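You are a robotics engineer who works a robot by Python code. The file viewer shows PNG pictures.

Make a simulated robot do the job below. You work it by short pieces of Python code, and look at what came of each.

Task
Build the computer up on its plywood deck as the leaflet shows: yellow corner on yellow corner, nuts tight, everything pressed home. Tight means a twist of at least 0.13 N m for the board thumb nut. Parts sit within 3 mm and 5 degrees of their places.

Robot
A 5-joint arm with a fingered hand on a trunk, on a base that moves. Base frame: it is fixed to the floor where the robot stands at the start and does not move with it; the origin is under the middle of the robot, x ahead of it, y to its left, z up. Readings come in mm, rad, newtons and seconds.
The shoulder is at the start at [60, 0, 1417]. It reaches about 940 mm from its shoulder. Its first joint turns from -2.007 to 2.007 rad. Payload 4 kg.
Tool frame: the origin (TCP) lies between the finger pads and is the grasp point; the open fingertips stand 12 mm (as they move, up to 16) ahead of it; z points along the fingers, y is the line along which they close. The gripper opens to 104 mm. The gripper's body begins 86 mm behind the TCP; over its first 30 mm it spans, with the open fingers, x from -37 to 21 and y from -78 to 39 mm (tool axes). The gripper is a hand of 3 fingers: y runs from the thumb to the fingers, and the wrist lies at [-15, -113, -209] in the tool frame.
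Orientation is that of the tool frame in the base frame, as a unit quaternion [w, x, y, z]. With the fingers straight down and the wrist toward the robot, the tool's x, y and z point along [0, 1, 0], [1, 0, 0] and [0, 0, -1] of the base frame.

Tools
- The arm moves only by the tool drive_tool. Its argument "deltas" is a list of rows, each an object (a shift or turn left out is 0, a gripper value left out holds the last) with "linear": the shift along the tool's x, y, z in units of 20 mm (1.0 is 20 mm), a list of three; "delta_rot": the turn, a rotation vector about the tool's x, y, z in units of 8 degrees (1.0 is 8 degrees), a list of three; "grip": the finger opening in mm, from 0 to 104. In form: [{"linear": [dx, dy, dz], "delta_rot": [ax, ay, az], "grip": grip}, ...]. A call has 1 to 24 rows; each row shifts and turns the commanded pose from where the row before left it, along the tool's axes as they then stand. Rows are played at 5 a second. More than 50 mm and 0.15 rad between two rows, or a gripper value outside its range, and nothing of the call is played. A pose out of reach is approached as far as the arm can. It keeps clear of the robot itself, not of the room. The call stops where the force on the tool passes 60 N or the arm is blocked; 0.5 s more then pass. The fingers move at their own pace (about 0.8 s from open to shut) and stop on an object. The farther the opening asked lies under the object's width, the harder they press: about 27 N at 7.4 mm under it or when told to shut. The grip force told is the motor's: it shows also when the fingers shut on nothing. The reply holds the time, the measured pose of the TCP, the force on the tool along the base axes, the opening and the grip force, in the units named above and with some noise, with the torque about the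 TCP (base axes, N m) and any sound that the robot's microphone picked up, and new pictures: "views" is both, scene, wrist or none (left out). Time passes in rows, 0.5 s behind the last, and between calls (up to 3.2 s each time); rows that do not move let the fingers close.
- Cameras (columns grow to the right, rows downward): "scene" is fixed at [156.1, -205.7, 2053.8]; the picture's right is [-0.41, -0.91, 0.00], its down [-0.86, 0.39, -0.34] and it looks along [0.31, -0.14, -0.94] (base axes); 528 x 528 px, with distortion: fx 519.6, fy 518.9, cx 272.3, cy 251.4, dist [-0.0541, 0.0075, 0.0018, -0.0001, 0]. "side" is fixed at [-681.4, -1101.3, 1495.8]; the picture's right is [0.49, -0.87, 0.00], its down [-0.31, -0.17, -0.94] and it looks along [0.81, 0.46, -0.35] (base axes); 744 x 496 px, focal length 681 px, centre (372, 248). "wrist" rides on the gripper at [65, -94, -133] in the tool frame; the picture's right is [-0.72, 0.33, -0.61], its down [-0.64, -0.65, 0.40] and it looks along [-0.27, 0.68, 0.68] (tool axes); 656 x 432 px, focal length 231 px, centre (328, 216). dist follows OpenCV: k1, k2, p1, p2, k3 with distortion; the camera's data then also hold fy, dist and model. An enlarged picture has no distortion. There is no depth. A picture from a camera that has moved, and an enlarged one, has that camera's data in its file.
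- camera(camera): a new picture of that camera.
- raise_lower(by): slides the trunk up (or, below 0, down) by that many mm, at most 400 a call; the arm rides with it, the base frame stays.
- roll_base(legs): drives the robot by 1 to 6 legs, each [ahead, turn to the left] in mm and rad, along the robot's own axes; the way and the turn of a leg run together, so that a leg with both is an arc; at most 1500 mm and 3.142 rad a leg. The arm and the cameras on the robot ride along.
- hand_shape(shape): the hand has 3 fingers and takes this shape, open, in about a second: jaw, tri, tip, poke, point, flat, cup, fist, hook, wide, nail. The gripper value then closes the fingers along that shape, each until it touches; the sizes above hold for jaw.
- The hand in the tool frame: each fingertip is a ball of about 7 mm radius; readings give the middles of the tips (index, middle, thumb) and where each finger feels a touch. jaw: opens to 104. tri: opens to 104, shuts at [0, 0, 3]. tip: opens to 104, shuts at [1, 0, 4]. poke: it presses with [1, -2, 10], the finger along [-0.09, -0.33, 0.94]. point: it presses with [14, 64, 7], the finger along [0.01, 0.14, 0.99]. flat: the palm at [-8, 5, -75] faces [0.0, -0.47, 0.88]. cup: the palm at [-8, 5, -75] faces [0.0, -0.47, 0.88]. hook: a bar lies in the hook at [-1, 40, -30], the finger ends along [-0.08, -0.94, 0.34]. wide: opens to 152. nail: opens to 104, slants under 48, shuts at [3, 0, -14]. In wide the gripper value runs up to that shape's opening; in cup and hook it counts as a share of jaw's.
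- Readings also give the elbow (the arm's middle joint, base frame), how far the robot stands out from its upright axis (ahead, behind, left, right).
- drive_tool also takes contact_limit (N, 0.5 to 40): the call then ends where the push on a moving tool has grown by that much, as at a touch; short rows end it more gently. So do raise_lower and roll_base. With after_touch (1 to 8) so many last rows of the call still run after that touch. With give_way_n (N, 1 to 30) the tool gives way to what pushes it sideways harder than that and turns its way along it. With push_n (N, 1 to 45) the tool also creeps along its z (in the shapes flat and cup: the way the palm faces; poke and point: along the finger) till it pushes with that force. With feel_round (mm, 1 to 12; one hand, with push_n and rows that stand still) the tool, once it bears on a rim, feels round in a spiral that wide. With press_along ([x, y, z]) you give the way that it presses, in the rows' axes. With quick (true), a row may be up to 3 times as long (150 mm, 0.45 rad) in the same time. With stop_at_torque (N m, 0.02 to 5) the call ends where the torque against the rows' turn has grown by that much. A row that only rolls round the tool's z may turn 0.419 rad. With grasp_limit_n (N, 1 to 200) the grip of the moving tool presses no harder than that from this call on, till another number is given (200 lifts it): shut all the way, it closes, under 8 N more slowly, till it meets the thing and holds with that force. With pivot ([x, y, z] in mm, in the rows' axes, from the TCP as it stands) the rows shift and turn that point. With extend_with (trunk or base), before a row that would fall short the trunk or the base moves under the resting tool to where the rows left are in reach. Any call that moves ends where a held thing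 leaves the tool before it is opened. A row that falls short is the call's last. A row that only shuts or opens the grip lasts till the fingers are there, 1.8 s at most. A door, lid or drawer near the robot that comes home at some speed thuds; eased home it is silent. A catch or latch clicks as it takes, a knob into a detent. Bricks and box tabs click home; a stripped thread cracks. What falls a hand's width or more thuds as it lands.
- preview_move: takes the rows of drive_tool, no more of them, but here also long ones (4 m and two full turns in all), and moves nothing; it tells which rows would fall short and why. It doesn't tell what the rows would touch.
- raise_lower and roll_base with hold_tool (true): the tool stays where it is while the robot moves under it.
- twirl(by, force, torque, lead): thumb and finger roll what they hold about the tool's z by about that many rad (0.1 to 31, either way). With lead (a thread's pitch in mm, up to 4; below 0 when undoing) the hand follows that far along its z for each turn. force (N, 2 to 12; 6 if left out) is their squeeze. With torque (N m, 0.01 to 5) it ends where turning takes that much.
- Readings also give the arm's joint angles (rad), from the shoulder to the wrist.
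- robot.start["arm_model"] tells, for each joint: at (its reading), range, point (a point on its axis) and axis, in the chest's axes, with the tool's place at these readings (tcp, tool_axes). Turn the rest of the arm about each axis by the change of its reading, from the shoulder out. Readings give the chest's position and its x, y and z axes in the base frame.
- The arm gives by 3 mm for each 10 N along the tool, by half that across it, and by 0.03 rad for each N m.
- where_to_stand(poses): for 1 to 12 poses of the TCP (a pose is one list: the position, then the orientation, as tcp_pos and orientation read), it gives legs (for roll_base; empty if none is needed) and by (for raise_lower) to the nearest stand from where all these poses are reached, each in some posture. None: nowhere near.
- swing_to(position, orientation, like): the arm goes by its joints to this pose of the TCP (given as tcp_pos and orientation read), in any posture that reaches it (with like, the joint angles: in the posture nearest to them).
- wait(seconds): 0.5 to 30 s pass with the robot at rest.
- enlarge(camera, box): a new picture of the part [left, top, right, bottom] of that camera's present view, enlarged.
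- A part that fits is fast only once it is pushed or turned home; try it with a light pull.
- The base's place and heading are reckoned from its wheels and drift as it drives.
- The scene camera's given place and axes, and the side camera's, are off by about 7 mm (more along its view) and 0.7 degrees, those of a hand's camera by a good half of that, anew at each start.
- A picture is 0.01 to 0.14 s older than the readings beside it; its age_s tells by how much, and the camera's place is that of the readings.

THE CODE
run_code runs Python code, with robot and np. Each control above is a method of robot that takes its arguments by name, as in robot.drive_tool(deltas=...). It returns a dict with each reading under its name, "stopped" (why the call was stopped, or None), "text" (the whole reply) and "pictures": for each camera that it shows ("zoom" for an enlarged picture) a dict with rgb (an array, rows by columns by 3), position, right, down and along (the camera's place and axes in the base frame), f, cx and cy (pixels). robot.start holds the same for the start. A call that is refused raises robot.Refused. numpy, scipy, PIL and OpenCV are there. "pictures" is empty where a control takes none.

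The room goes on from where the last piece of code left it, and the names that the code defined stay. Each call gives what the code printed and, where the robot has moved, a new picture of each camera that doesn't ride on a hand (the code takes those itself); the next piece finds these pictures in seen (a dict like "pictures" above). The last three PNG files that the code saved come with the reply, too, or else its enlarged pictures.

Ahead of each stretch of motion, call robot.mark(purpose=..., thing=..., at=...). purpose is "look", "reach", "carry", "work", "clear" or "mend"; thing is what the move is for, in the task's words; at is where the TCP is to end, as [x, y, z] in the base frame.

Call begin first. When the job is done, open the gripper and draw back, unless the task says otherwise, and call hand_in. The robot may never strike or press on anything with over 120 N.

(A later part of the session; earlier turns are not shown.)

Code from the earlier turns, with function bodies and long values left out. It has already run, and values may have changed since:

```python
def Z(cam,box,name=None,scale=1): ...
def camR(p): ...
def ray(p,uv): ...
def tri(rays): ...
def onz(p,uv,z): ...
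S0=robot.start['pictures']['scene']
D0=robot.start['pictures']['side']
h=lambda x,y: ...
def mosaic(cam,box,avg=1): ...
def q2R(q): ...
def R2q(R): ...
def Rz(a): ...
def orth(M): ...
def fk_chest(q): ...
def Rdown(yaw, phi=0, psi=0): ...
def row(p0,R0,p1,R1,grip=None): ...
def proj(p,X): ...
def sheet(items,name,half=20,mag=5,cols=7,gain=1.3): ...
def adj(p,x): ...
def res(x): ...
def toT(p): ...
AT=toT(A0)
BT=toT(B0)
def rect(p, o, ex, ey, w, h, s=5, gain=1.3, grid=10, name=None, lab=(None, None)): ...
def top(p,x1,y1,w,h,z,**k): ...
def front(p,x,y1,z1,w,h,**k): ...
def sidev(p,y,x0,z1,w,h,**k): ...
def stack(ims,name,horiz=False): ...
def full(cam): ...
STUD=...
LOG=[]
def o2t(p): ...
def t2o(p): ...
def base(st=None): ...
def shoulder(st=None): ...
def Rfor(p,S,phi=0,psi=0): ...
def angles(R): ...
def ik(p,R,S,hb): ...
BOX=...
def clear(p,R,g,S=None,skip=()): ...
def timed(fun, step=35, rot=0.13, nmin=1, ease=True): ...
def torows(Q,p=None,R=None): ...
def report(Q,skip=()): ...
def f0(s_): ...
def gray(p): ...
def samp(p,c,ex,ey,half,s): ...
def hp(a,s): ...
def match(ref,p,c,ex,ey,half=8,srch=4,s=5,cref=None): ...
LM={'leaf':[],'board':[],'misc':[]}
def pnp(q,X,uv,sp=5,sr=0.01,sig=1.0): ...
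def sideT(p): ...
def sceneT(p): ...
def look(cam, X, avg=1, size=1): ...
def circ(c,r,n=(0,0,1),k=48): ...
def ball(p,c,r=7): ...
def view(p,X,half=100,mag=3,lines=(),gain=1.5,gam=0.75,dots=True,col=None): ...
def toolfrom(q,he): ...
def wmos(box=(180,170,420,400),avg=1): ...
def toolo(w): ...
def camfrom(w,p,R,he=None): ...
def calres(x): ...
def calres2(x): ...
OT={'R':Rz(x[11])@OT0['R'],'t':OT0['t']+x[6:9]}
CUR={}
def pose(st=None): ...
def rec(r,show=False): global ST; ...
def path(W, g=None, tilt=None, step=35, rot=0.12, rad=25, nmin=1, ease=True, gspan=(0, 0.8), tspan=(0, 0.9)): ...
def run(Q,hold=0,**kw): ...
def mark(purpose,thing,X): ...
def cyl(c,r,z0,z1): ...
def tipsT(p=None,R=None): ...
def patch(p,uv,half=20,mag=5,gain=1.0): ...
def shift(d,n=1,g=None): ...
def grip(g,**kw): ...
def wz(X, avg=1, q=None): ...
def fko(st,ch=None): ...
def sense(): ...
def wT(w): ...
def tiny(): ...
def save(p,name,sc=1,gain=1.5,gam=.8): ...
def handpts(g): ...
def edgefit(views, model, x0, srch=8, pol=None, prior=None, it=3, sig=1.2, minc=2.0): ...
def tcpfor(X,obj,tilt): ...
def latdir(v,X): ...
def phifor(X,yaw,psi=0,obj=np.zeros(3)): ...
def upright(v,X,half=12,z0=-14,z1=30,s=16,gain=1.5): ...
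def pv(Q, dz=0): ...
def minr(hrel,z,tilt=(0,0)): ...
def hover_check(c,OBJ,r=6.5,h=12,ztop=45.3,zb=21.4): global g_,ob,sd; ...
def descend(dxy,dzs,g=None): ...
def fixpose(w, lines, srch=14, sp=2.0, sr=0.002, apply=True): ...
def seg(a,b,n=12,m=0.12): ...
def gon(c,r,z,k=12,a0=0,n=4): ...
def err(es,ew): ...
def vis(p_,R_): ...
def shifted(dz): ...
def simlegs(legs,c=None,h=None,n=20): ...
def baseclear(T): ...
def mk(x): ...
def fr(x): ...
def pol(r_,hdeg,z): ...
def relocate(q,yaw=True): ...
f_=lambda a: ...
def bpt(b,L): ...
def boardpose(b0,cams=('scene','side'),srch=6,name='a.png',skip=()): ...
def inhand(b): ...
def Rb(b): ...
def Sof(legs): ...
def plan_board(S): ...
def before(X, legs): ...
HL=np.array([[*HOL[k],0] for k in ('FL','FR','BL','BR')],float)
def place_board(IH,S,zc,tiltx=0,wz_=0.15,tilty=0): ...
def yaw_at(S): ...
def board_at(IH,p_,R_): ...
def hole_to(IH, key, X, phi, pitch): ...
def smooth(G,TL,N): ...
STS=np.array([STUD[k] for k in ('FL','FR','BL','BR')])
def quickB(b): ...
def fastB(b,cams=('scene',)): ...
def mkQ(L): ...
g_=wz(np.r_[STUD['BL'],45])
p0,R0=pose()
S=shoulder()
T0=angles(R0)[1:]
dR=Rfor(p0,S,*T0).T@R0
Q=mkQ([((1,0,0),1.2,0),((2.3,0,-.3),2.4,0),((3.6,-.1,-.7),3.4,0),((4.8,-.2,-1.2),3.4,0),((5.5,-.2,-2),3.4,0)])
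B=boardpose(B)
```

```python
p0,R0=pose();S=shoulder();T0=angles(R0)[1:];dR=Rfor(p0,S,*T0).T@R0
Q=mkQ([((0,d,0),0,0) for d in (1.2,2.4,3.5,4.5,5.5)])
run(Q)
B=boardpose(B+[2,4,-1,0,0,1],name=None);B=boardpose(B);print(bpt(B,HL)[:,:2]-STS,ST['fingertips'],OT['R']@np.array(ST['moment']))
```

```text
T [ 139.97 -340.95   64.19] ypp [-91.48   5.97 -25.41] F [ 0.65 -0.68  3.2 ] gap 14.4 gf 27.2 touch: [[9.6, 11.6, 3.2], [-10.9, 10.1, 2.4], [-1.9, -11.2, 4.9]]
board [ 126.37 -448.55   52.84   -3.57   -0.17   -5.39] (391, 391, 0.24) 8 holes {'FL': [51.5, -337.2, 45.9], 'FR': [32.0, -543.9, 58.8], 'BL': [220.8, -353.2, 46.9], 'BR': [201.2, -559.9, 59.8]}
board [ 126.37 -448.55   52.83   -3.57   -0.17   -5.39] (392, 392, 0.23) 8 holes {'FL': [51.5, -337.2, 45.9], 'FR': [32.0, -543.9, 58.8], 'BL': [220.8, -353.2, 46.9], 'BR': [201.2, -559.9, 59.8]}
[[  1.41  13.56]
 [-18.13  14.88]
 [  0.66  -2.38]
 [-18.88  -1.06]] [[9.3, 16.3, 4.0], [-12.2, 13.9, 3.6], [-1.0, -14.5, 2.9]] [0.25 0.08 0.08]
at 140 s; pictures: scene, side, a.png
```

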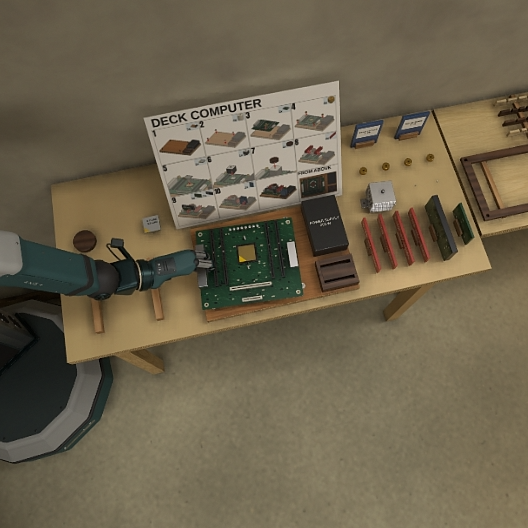

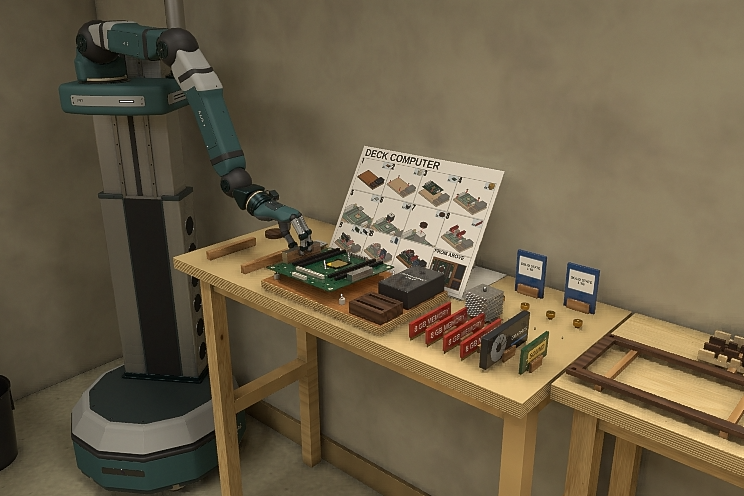

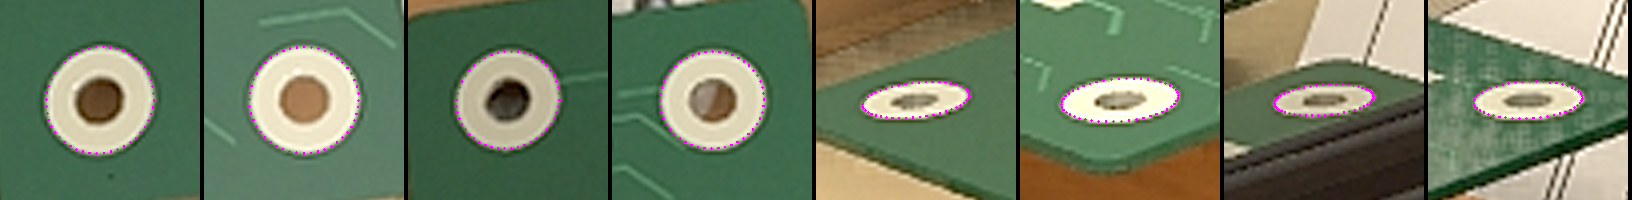

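```python
p0,R0=pose();S=shoulder();T0=angles(R0)[1:];dR=Rfor(p0,S,*T0).T@R0
Q=mkQ([((-.3,.8,0),-.5,0),((-.6,1.6,0),-1,0),((-.8,2.2,-.3),-1.5,0),((-.8,2.6,-.8),-2,0)])
run(Q,hold=1)
B=boardpose(B+[2,2,-1,0,0,1],name=None);B=boardpose(B);print(bpt(B,HL)[:,:2]-STS,ST['fingertips'],OT['R']@np.array(ST['moment']))
```

```text
T [ 138.38 -336.96   60.87] ypp [-89.77   4.04 -25.26] F [-2.35 -0.49 -4.5 ] gap 13.7 gf 27.2 touch: [[12.3, 12.4, 3.5], [-9.1, 9.0, 2.6], [1.3, -12.0, 5.6]]
board [ 124.88 -444.08   48.65   -3.05    2.02   -6.29] (294, 294, 0.21) 6 holes {'FL': [51.7, -331.5, 45.7], 'FR': [29.2, -537.9, 57.1], 'BL': [220.6, -350.2, 40.2], 'BR': [198.0, -556.7, 51.6]}
board [ 124.92 -444.06   48.54   -3.04    2.09   -6.28] (343, 340, 0.24) 7 holes {'FL': [51.7, -331.5, 45.7], 'FR': [29.2, -537.9, 57.1], 'BL': [220.6, -350.2, 40.0], 'BR': [198.1, -556.7, 51.4]}
[[  1.64  19.34]
 [-20.88  20.88]
 [  0.51   0.6 ]
 [-22.01   2.14]] [[10.7, 16.4, 4.2], [-10.0, 13.3, 3.7], [2.3, -15.7, 2.8]] [ 0.34  0.06 -0.09]
at 142 s; pictures: scene, side, a.png
```

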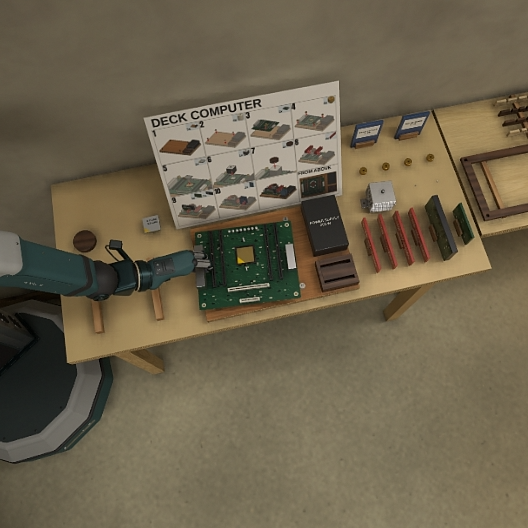

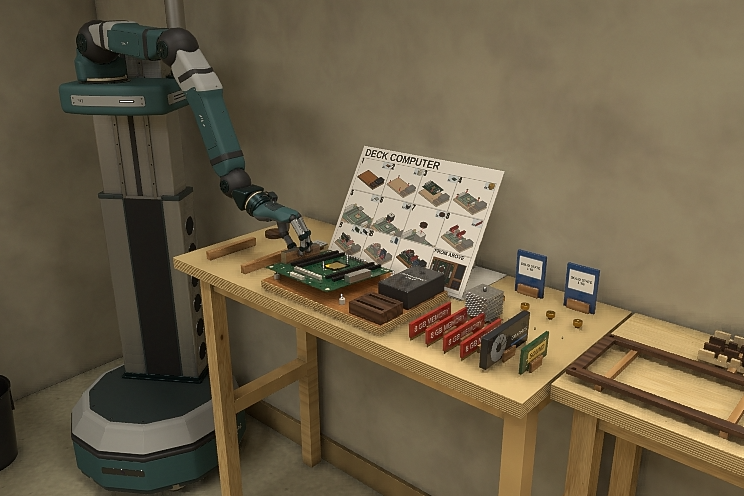

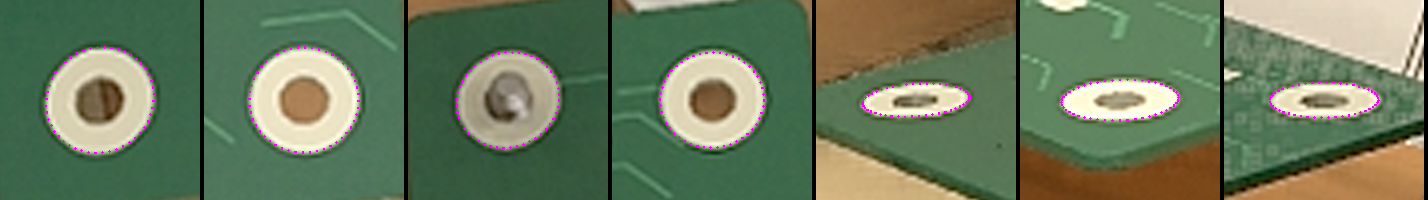

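```python
p0,R0=pose();S=shoulder();T0=angles(R0)[1:];dR=Rfor(p0,S,*T0).T@R0
Q=mkQ([((-1.3*u,-10.8*u,0.6*min(1,3*u)),0,-0.4*u) for u in (.1,.28,.5,.7,.86,.96,1)])
run(Q)
B=boardpose(np.r_[135,-454.6,49,-3,2,0],name=None);B=boardpose(B);print(bpt(B,HL)[:,:2]-STS,ST['fingertips'],OT['R']@np.array(ST['moment']))
```

```text
T [ 138.53 -348.29   61.66] ypp [-89.71   3.93 -25.26] F [ 0.82  0.99 -4.3 ] gap 14.4 gf 27.1 touch: [[6.4, 10.7, 2.0], [-10.0, 10.5, 3.0], [-0.6, -11.6, 5.6]]
board [ 134.94 -455.07   45.2    -1.37    1.83   -0.15] (243, 243, 0.23) 5 holes {'FL': [50.2, -350.8, 45.4], 'FR': [49.8, -558.8, 50.4], 'BL': [220.1, -351.4, 40.0], 'BR': [219.7, -559.3, 45.0]}
board [ 135.01 -455.11   45.07   -1.26    1.81   -0.12] (338, 338, 0.24) 7 holes {'FL': [50.2, -350.9, 45.5], 'FR': [49.9, -558.9, 50.0], 'BL': [220.1, -351.3, 40.1], 'BR': [219.8, -559.3, 44.7]}
[[ 0.13 -0.14]
 [-0.22 -0.08]
 [ 0.04 -0.54]
 [-0.31 -0.49]] [[6.2, 15.3, 3.0], [-11.3, 13.8, 3.8], [-1.6, -15.9, 3.5]] [ 0.37 -0.03  0.08]
at 144 s; pictures: scene, side, a.png
```

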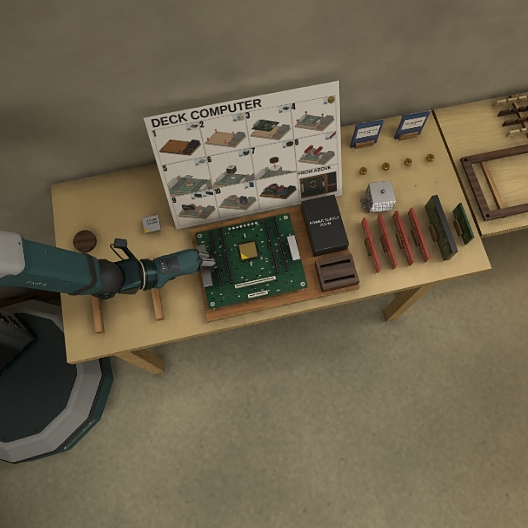

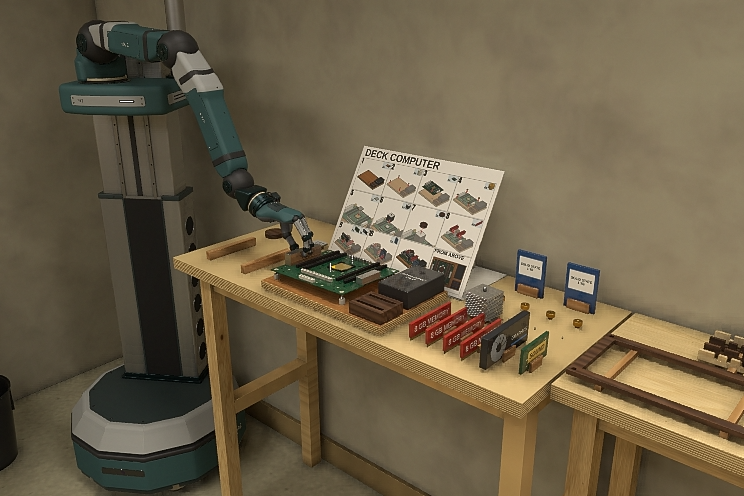

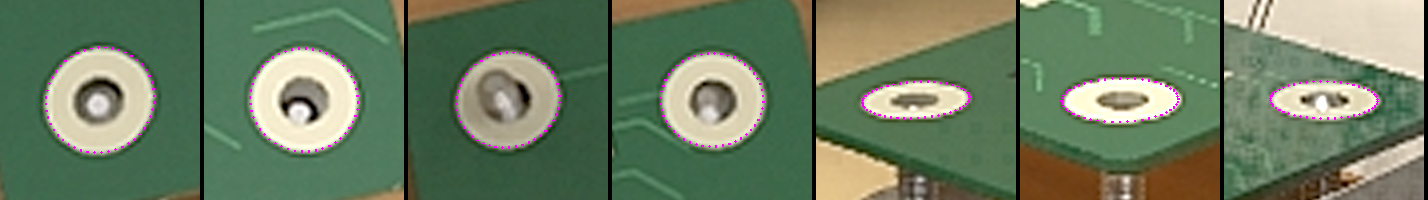

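```python
p0,R0=pose();S=shoulder();T0=angles(R0)[1:];dR=Rfor(p0,S,*T0).T@R0
Q=mkQ([((-.3*u,0.6*u,-9*u),0.8*u,7*u*u) for u in (.12,.28,.45,.62,.78,.92,1)])
run(Q)
B=boardpose(np.r_[135,-454.8,36,0,0,0],name=None);B=boardpose(B);print(bpt(B,HL)[:,:2]-STS,ST['fingertips'],OT['R']@np.array(ST['moment']))
```

```text
T [ 136.38 -347.25   55.28] ypp [-91.14   4.9  -18.65] F [ 0.49 -0.41 -0.1 ] gap 11.7 gf 26.5
board [ 135.55 -455.73   35.6    -0.03   -0.06    0.  ] (335, 327, 0.27) 7 holes {'FL': [50.5, -351.7, 35.5], 'FR': [50.6, -559.7, 35.6], 'BL': [220.5, -351.7, 35.6], 'BR': [220.6, -559.7, 35.7]}
board [ 135.6  -455.69   35.66    0.01   -0.08   -0.01] (286, 280, 0.25) 6 holes {'FL': [50.6, -351.7, 35.6], 'FR': [50.6, -559.7, 35.5], 'BL': [220.6, -351.7, 35.8], 'BR': [220.6, -559.7, 35.8]}
[[ 0.51 -0.88]
 [ 0.49 -0.88]
 [ 0.51 -0.9 ]
 [ 0.49 -0.9 ]] [[7.8, 14.0, 4.3], [-8.9, 14.1, 5.5], [0.5, -8.4, 1.4]] [ 0.15 -0.01  0.  ]
at 147 s; pictures: scene, side, a.png
```

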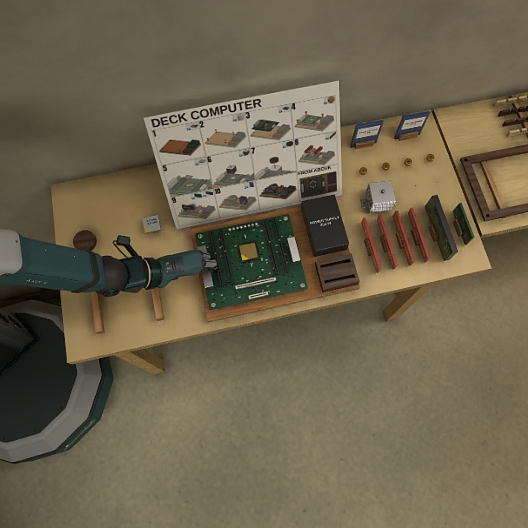

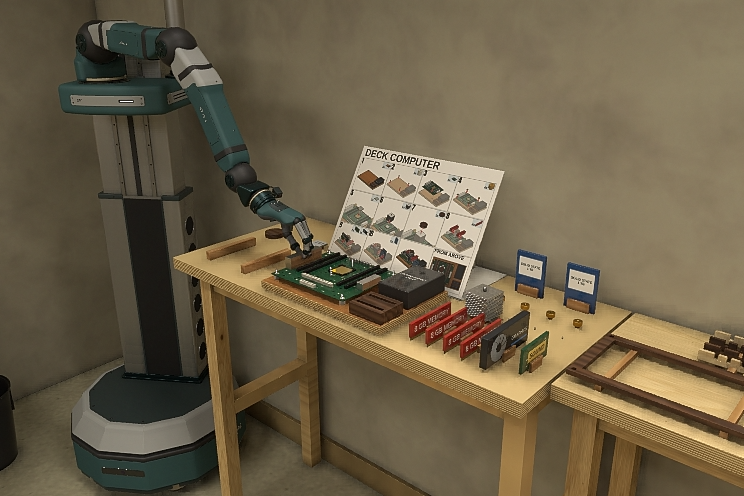

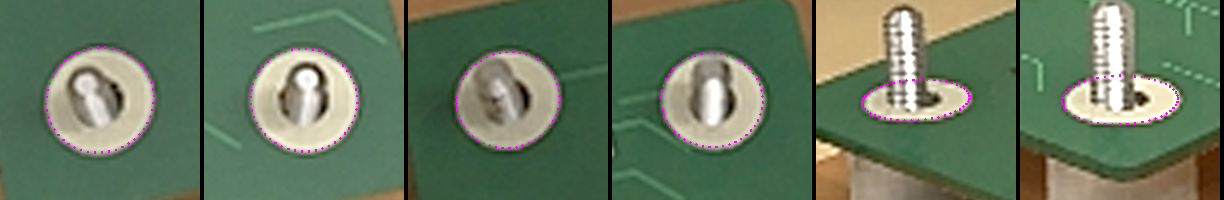

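```python
import inspect
import types
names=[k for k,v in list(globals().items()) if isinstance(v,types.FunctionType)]
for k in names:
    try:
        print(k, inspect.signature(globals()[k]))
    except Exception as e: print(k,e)
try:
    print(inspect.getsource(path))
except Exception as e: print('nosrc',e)
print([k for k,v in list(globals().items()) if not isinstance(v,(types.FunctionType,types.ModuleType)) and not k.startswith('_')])
tiny()
```

```text
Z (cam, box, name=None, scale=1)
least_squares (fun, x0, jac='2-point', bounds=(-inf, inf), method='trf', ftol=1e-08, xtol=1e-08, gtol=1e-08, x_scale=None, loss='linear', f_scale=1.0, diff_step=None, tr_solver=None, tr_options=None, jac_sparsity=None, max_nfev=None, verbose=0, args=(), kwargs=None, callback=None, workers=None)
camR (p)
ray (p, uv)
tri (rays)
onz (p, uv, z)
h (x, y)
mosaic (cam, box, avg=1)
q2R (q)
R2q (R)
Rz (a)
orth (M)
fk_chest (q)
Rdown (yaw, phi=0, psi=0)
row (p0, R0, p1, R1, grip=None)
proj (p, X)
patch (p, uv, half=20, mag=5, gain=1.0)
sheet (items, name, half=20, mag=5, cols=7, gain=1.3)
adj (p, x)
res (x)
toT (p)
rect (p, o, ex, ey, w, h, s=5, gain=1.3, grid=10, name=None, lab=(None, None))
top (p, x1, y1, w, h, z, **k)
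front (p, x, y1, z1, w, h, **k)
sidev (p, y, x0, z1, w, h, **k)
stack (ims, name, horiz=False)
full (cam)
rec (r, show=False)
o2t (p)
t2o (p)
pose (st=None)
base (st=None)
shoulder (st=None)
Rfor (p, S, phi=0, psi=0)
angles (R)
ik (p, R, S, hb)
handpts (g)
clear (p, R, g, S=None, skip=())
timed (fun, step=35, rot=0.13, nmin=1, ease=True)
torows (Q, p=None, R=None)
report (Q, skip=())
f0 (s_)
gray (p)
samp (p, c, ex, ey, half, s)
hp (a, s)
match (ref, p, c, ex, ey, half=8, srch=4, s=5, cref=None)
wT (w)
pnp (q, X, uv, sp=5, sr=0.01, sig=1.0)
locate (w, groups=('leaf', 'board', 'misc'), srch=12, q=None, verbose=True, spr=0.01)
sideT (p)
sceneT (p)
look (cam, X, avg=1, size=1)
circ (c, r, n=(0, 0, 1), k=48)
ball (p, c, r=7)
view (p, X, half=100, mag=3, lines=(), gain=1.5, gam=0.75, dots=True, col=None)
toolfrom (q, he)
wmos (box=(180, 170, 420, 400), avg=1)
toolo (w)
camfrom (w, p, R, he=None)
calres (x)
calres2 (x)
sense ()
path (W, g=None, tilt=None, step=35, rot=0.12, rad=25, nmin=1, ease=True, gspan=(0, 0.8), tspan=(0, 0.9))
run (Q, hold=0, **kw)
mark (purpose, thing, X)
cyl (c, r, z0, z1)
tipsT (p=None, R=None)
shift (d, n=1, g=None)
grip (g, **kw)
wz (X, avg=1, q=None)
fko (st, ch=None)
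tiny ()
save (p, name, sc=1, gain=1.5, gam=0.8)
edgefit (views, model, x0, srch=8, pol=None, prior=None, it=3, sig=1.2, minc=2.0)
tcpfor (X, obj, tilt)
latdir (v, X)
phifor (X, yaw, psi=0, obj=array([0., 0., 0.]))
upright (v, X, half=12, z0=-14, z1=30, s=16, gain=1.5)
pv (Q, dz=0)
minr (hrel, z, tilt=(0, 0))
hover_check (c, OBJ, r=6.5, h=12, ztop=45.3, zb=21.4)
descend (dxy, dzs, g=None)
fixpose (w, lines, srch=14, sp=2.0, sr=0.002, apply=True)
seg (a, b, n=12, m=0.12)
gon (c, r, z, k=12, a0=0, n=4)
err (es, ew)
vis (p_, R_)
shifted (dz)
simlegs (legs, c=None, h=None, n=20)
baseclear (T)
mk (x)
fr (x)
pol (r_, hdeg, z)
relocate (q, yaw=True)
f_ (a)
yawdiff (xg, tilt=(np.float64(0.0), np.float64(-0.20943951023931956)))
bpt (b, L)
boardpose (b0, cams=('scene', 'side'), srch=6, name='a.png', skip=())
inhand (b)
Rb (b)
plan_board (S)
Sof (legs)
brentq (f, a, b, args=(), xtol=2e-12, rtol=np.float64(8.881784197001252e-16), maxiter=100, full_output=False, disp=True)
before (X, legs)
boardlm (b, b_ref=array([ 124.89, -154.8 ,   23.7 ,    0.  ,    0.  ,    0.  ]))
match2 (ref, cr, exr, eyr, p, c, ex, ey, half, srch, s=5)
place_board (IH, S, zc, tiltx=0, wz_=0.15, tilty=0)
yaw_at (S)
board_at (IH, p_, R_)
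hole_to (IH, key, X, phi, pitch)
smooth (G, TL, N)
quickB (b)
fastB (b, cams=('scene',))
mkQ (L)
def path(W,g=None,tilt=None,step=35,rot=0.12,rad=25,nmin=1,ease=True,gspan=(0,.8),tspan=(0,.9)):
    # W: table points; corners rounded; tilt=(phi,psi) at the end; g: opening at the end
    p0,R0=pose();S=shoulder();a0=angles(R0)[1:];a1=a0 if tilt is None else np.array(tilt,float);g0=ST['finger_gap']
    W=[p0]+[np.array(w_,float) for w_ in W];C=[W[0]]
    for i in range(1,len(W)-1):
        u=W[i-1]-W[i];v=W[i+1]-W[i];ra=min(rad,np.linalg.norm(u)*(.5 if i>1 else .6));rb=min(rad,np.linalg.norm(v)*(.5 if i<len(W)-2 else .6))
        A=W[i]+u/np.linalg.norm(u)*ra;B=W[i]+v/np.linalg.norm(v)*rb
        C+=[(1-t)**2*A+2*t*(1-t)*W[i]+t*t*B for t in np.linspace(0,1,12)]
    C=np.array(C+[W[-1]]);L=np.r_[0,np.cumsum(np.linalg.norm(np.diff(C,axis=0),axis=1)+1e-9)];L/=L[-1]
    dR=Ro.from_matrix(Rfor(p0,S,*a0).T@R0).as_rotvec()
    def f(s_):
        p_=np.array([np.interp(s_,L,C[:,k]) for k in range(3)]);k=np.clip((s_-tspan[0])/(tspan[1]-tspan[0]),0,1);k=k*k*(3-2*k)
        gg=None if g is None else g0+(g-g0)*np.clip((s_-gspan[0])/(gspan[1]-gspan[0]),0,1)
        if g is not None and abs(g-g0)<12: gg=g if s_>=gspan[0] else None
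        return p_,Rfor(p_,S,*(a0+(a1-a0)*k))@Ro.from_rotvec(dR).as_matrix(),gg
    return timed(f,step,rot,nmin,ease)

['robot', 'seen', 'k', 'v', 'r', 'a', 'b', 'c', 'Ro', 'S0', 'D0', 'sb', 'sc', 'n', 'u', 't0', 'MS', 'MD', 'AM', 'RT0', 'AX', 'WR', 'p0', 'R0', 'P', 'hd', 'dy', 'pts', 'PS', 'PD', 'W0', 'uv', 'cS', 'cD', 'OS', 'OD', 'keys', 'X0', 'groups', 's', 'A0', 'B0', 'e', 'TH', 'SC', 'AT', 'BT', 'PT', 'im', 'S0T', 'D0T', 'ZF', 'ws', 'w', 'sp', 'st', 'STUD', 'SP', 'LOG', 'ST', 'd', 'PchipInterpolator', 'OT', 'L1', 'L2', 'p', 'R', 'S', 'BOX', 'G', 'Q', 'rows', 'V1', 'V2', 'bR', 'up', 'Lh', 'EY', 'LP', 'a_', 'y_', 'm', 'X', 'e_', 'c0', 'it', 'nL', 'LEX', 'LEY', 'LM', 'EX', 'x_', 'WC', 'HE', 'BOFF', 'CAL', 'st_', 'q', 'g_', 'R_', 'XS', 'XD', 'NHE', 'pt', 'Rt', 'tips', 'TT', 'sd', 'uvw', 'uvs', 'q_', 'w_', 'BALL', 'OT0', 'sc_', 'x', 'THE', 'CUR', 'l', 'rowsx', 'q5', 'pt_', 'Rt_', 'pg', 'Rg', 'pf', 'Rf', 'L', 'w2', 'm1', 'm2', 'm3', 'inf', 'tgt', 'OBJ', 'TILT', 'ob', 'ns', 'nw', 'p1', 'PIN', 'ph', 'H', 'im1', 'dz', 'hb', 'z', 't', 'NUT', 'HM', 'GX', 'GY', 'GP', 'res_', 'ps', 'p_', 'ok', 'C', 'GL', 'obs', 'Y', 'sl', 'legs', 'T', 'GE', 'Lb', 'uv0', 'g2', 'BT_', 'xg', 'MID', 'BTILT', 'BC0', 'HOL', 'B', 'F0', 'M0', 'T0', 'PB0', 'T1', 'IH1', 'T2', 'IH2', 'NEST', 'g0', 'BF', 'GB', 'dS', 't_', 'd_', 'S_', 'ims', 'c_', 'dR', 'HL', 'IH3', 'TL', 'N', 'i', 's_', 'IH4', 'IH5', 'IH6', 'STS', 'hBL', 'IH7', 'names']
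at 147 s; pictures: t.png
```

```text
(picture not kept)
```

```python
tiny()
```

```text
at 147 s; pictures: t.png
```

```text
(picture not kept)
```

```python
print(BOX)
tiny()
```

```text
{'table': ([0, -2200, -900], [460, 0, 0]), 'psu': ([116, -686, 0], [246, -603, 66]), 'bay': ([27, -686, 0], [98, -601, 48]), 'deck': ([20, -690, 0], [250, -330, 21.4]), 'board': ([29.5, -269.3, 0], [220.3, -40.3, 31]), 'io': ([76, -60, 0], [176, -40, 51]), 'hs': ([195, -830, 0], [257, -767, 71]), 'ram': ([45, -866, 0], [180, -738, 36]), 'gfx': ([40, -918, 0], [190, -903, 68]), 'snd': ([66, -976, 0], [160, -965, 52]), 'ssd': ([380, -960, 0], [405, -765, 101]), 'wall': ([470, -3000, -900], [600, 1200, 2000])}
at 147 s; pictures: t.png
```

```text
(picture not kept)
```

```python
print(LM.keys(), ST.keys())
print(AT['rgb'].shape,BT['rgb'].shape)
save(AT,'a.png',0.6); save(BT,'b.png',0.45)
```

```text
dict_keys(['leaf', 'board', 'misc', 'board0']) dict_keys(['stopped', 'text', 'time_s', 'tcp_pos', 'orientation', 'force', 'moment', 'finger_gap', 'grip_force', 'shape', 'fingertips', 'joint angles', 'elbow', "joints allow a turn about the tool's z of", 'trunk travel left (down, up)', 'robot x, y, heading', 'stands out', 'chest position', 'chest axes', 'pictures'])
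(1741, 2680, 3) (1769, 3538, 3)
at 147 s; pictures: a.png, b.png
```

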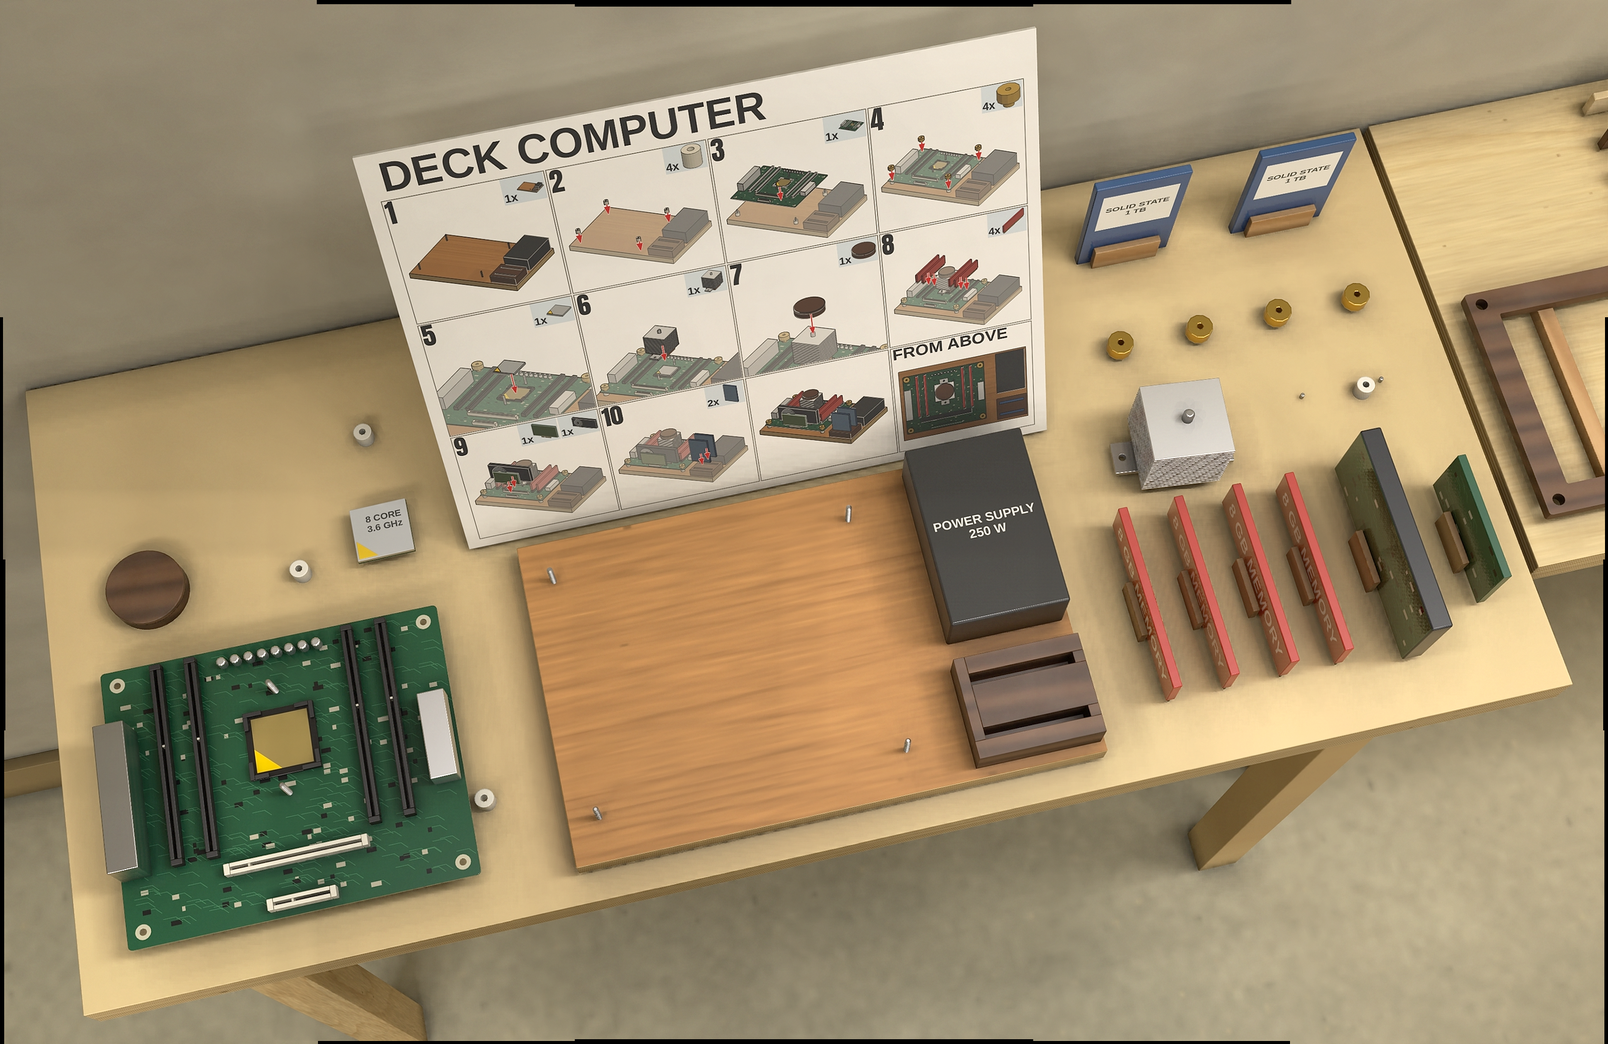

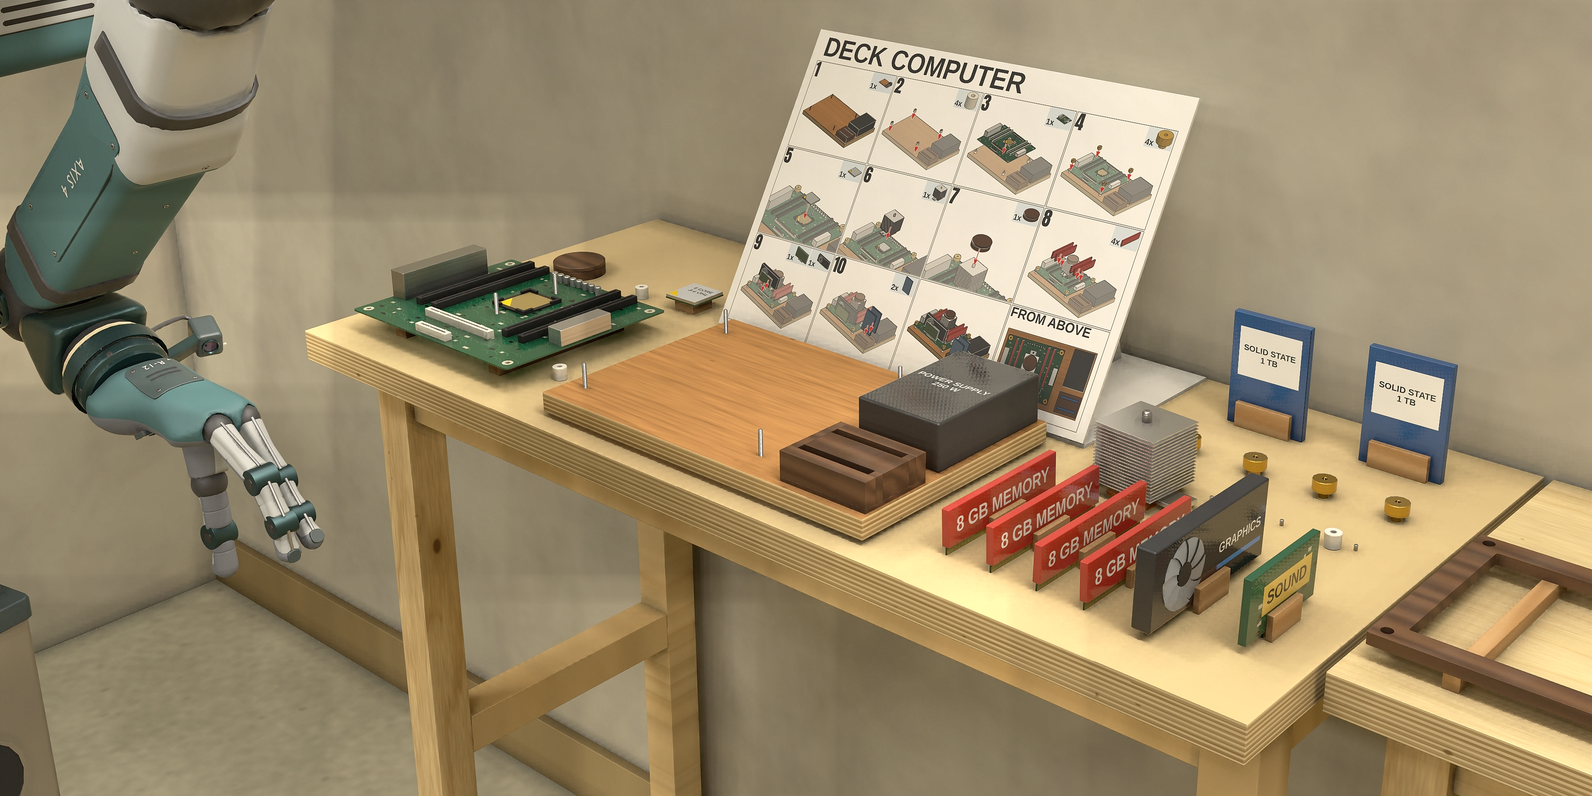

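```python
print(ST['text'])
print(pose()[0],shoulder(),base(),B)
BOX['board']=([40,-570,0],[231,-341,43]);BOX['io']=([86.5,-361,0],[187,-341,63]);BOX['rails']=([50,-232,0],[200,-78,22.5])
s_=look('side',[136,-400,50],size=2);c_=look('scene',[136,-420,50],size=2)
stack([save(s_,None,0.65),save(c_,None,0.65)],'a.png',True)
```

```text
time_s: 146.3
tcp_pos: [550.5, -209.2, 918.7]
orientation: [0.167, 0.98, -0.103, 0.023]
force: [0.4, -0.5, -0.1]
moment: [0.14, -0.04, 0.0]
finger_gap: 11.7
grip_force: 26.5
shape: tri
fingertips: [[7.8, 14.0, 4.3], [-8.9, 14.1, 5.5], [0.5, -8.4, 1.4]]
joint angles: [-1.04, 1.475, 0.0, 1.175, 0.0, -0.483, 0.098]
elbow: [585.3, 163.2, 1373.6]
joints allow a turn about the tool's z of: [0.0, 0.0]
trunk travel left (down, up): [-889.0, 101.0]
robot x, y, heading: [691.1, 525.6, -2.756]
stands out: [446.0, 286.0, 661.0, 326.0]
chest position: [690.2, 527.9, 1376.6]
chest axes: [[-0.9255, -0.3786, 0.0007], [0.3786, -0.9255, 0.0011], [0.0002, 0.0013, 1.0]]
[ 136.38 -347.25   55.28] [ 72.18 370.   514.85] (array([121.25, 403.51, 514.85]), np.float64(-2.5481065319415244)) [ 135.6  -455.69   35.66    0.01   -0.08   -0.01]
at 147 s; pictures: a.png
```

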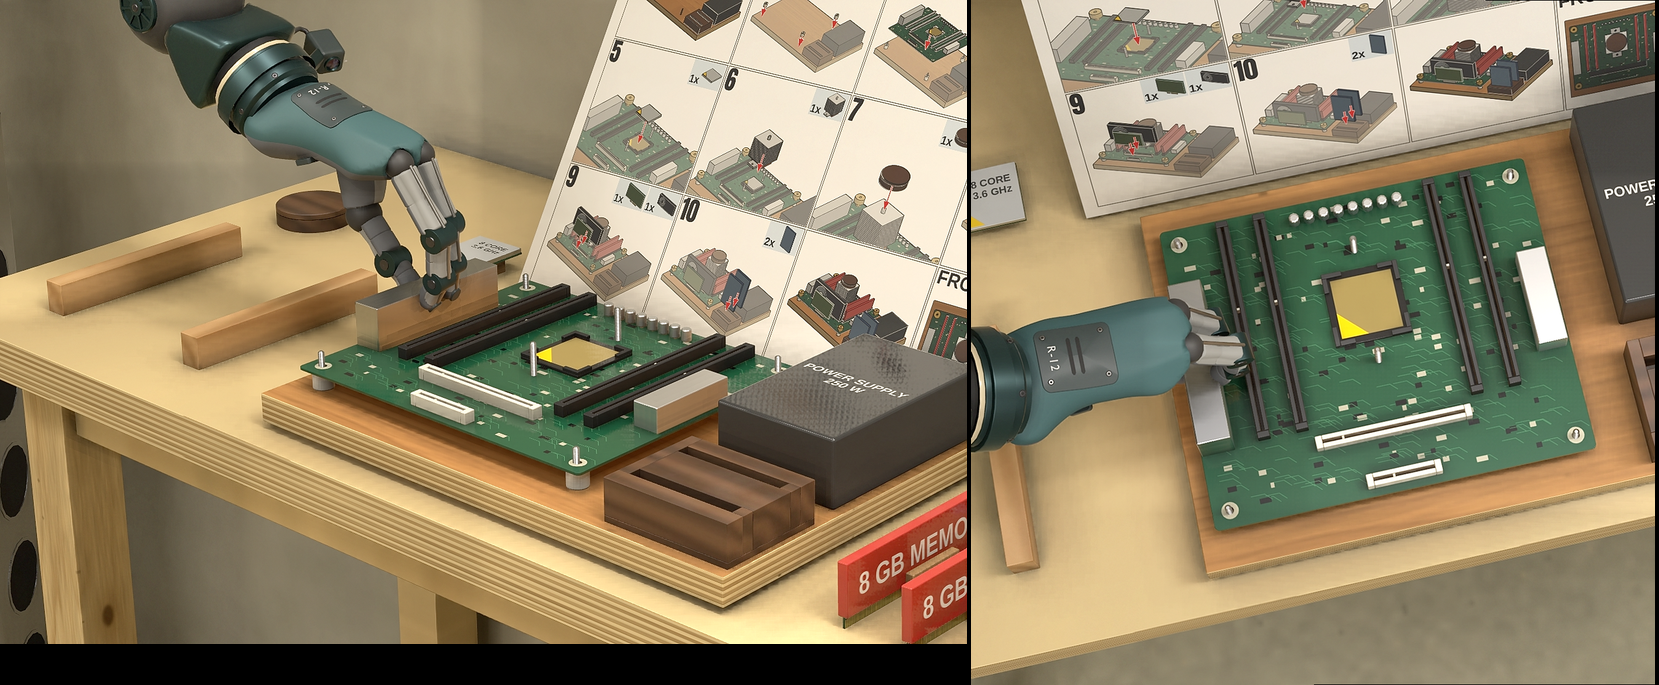

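```python
CUR['w']=full('wrist')
p_,R_=pose()
s1=look('side',p_,avg=2);w1=wz(p_,avg=2)
TP=tipsT();print(TP)
s2=look('side',[*STUD['FR'],35],avg=3);s3=look('side',[*STUD['FL'],35],avg=3)
stack([view(s1,p_,80,4,[ball(s1,t) for t in TP]),view(w1,p_,200,1.6,[ball(w1,t) for t in TP])],'a.png',True)
stack([upright(s2,[*STUD['FR'],35],half=14,z0=-18,z1=14,s=18),upright(s3,[*STUD['FL'],35],half=14,z0=-18,z1=14,s=18)],'b.png',True)
for l in LOG[-6:]: print(l['time_s'],l['finger_gap'],l['fingertips'],l['force'],[x for x in l['text'].split('\n') if 'touch' in x or 'sound' in x])
```

```text
[[ 144.23 -361.84   56.33]
 [ 127.68 -362.44   53.88]
 [ 137.15 -339.74   51.31]]
137.9 12.8 [[10.9, 15.1, 4.4], [-11.0, 15.2, 5.6], [-2.2, -15.5, 2.8]] [-0.2, 0.3, -1.1] ['touch: [[10.7, 12.0, 2.7], [-9.5, 10.7, 3.3], [-2.3, -10.9, 5.0]]']
139.1 14.0 [[9.9, 15.8, 4.0], [-12.2, 13.9, 3.6], [-1.4, -15.6, 2.4]] [-2.2, 1.9, 3.0] ['touch: [[10.3, 11.9, 3.2], [-11.1, 9.8, 2.0], [-1.0, -12.1, 5.0]]']
140.5 14.4 [[9.3, 16.3, 4.0], [-12.2, 13.9, 3.6], [-1.0, -14.5, 2.9]] [0.5, -0.8, 3.2] ['touch: [[9.6, 11.6, 3.2], [-10.9, 10.1, 2.4], [-1.9, -11.2, 4.9]]']
142.3 13.7 [[10.7, 16.4, 4.2], [-10.0, 13.3, 3.7], [2.3, -15.7, 2.8]] [-2.4, 0.0, -4.5] ['touch: [[12.3, 12.4, 3.5], [-9.1, 9.0, 2.6], [1.3, -12.0, 5.6]]']
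144.4 14.4 [[6.2, 15.3, 3.0], [-11.3, 13.8, 3.8], [-1.6, -15.9, 3.5]] [1.0, 0.8, -4.3] ['touch: [[6.4, 10.7, 2.0], [-10.0, 10.5, 3.0], [-0.6, -11.6, 5.6]]']
146.3 11.7 [[7.8, 14.0, 4.3], [-8.9, 14.1, 5.5], [0.5, -8.4, 1.4]] [0.4, -0.5, -0.1] []
at 147 s; pictures: a.png, b.png
```

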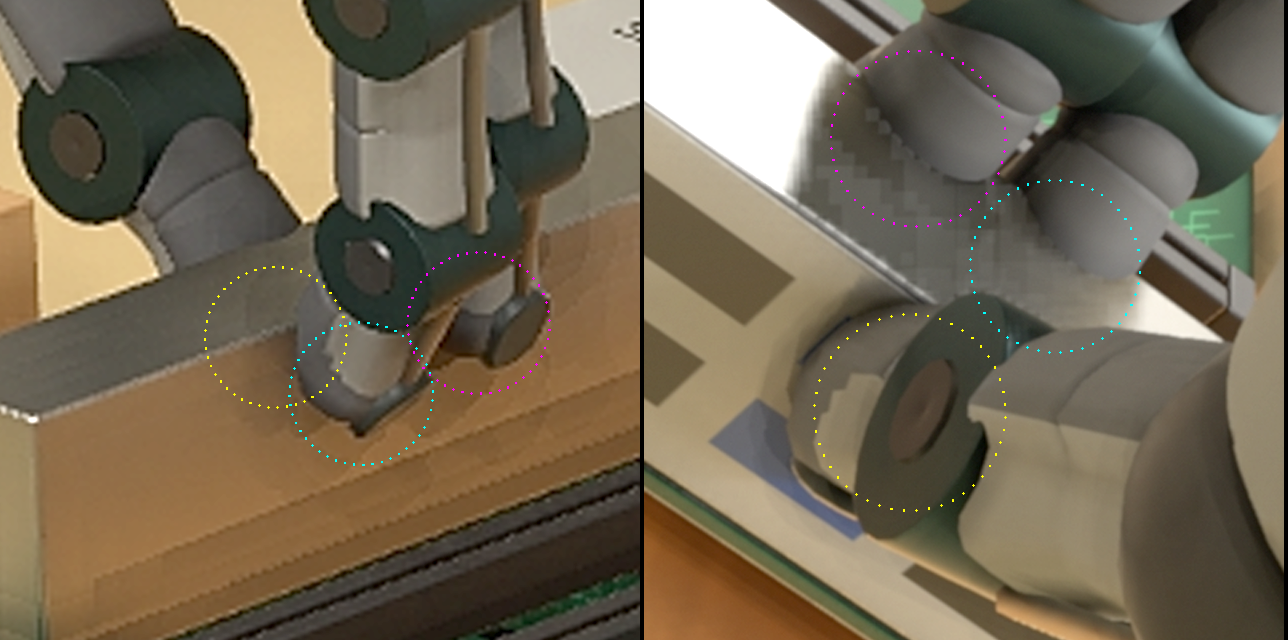

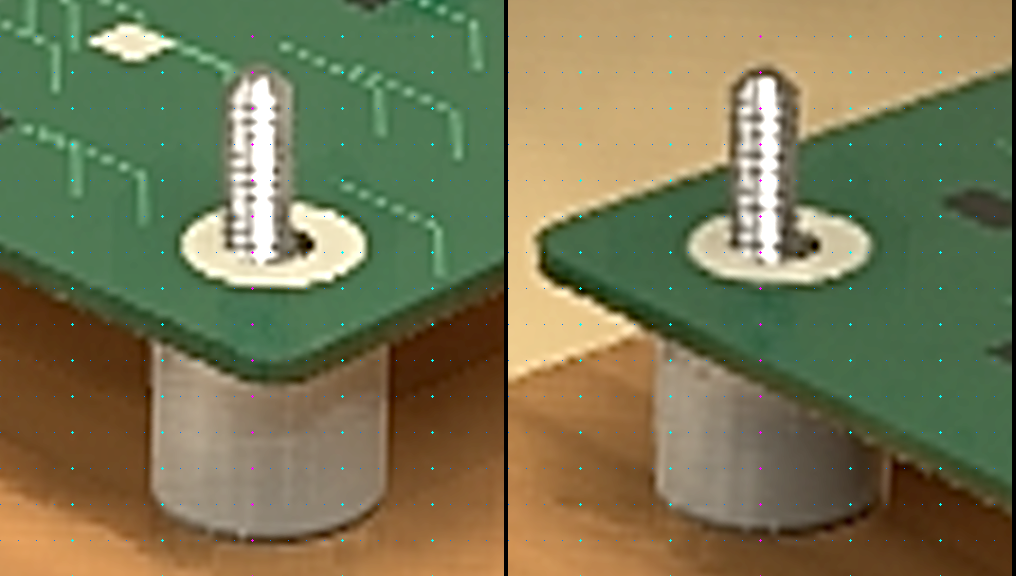

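```python
a1=save(full('side'),None,1.2,1.2);a2=save(D0,None,1.2,1.2)
stack([a1,a2],'a.png',True)
stack([save(full('scene'),None,1.3,1.2),save(S0,None,1.3,1.2)],'b.png',True)
print(robot.start['arm_model'])
print([ (l['time_s'],l['stands out']) for l in LOG[::6]])
```

```text
{'at': [1.77325, 1.6811, 0.0, 2.33193, 0.0, -2.0101, 0.04311], 'range': [[-1.95477, 1.95477], [-0.31416, 2.70526], [0.0, 0.0], [0.03491, 2.56563], [0.0, 0.0], [-2.00713, 2.00713], [-3.00197, 3.00197]], 'point': [[60.0, 0.1, -99.9], [60.0, 0.1, 0.1], [39.7, -99.1, -11.1], [-7.0, -326.3, -74.4], [5.7, -264.8, -176.1], [42.8, -84.1, -331.3], [30.0, -146.3, -360.6]], 'axis': [[0.0, 0.0, -1.0], [0.9796, -0.2011, 0.0], [0.0, 0.0, 0.0], [0.9796, -0.2011, 0.0], [0.0, 0.0, 0.0], [0.9796, -0.2011, 0.0], [-0.1826, -0.8895, -0.4188]], 'slides': [False, False, False, False, False, False, False], 'tcp': [19.0, -282.6, -461.3], 'tool_axes': [[0.975, -0.2186, 0.0391], [-0.2108, -0.8557, 0.4725], [-0.0699, -0.469, -0.8805]]}
[(0.9, [286.0, 286.0, 326.0, 405.0]), (18.8, [286.0, 286.0, 685.0, 326.0]), (27.2, [286.0, 286.0, 740.0, 326.0]), (38.7, [286.0, 286.0, 456.0, 326.0]), (49.9, [406.0, 286.0, 326.0, 326.0]), (62.7, [447.0, 286.0, 426.0, 326.0]), (87.5, [446.0, 286.0, 326.0, 326.0]), (94.9, [468.0, 286.0, 326.0, 326.0]), (104.3, [468.0, 286.0, 326.0, 326.0]), (121.3, [302.0, 286.0, 397.0, 326.0]), (133.3, [440.0, 286.0, 664.0, 326.0]), (139.1, [447.0, 286.0, 660.0, 326.0])]
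at 147 s; pictures: a.png, b.png
```

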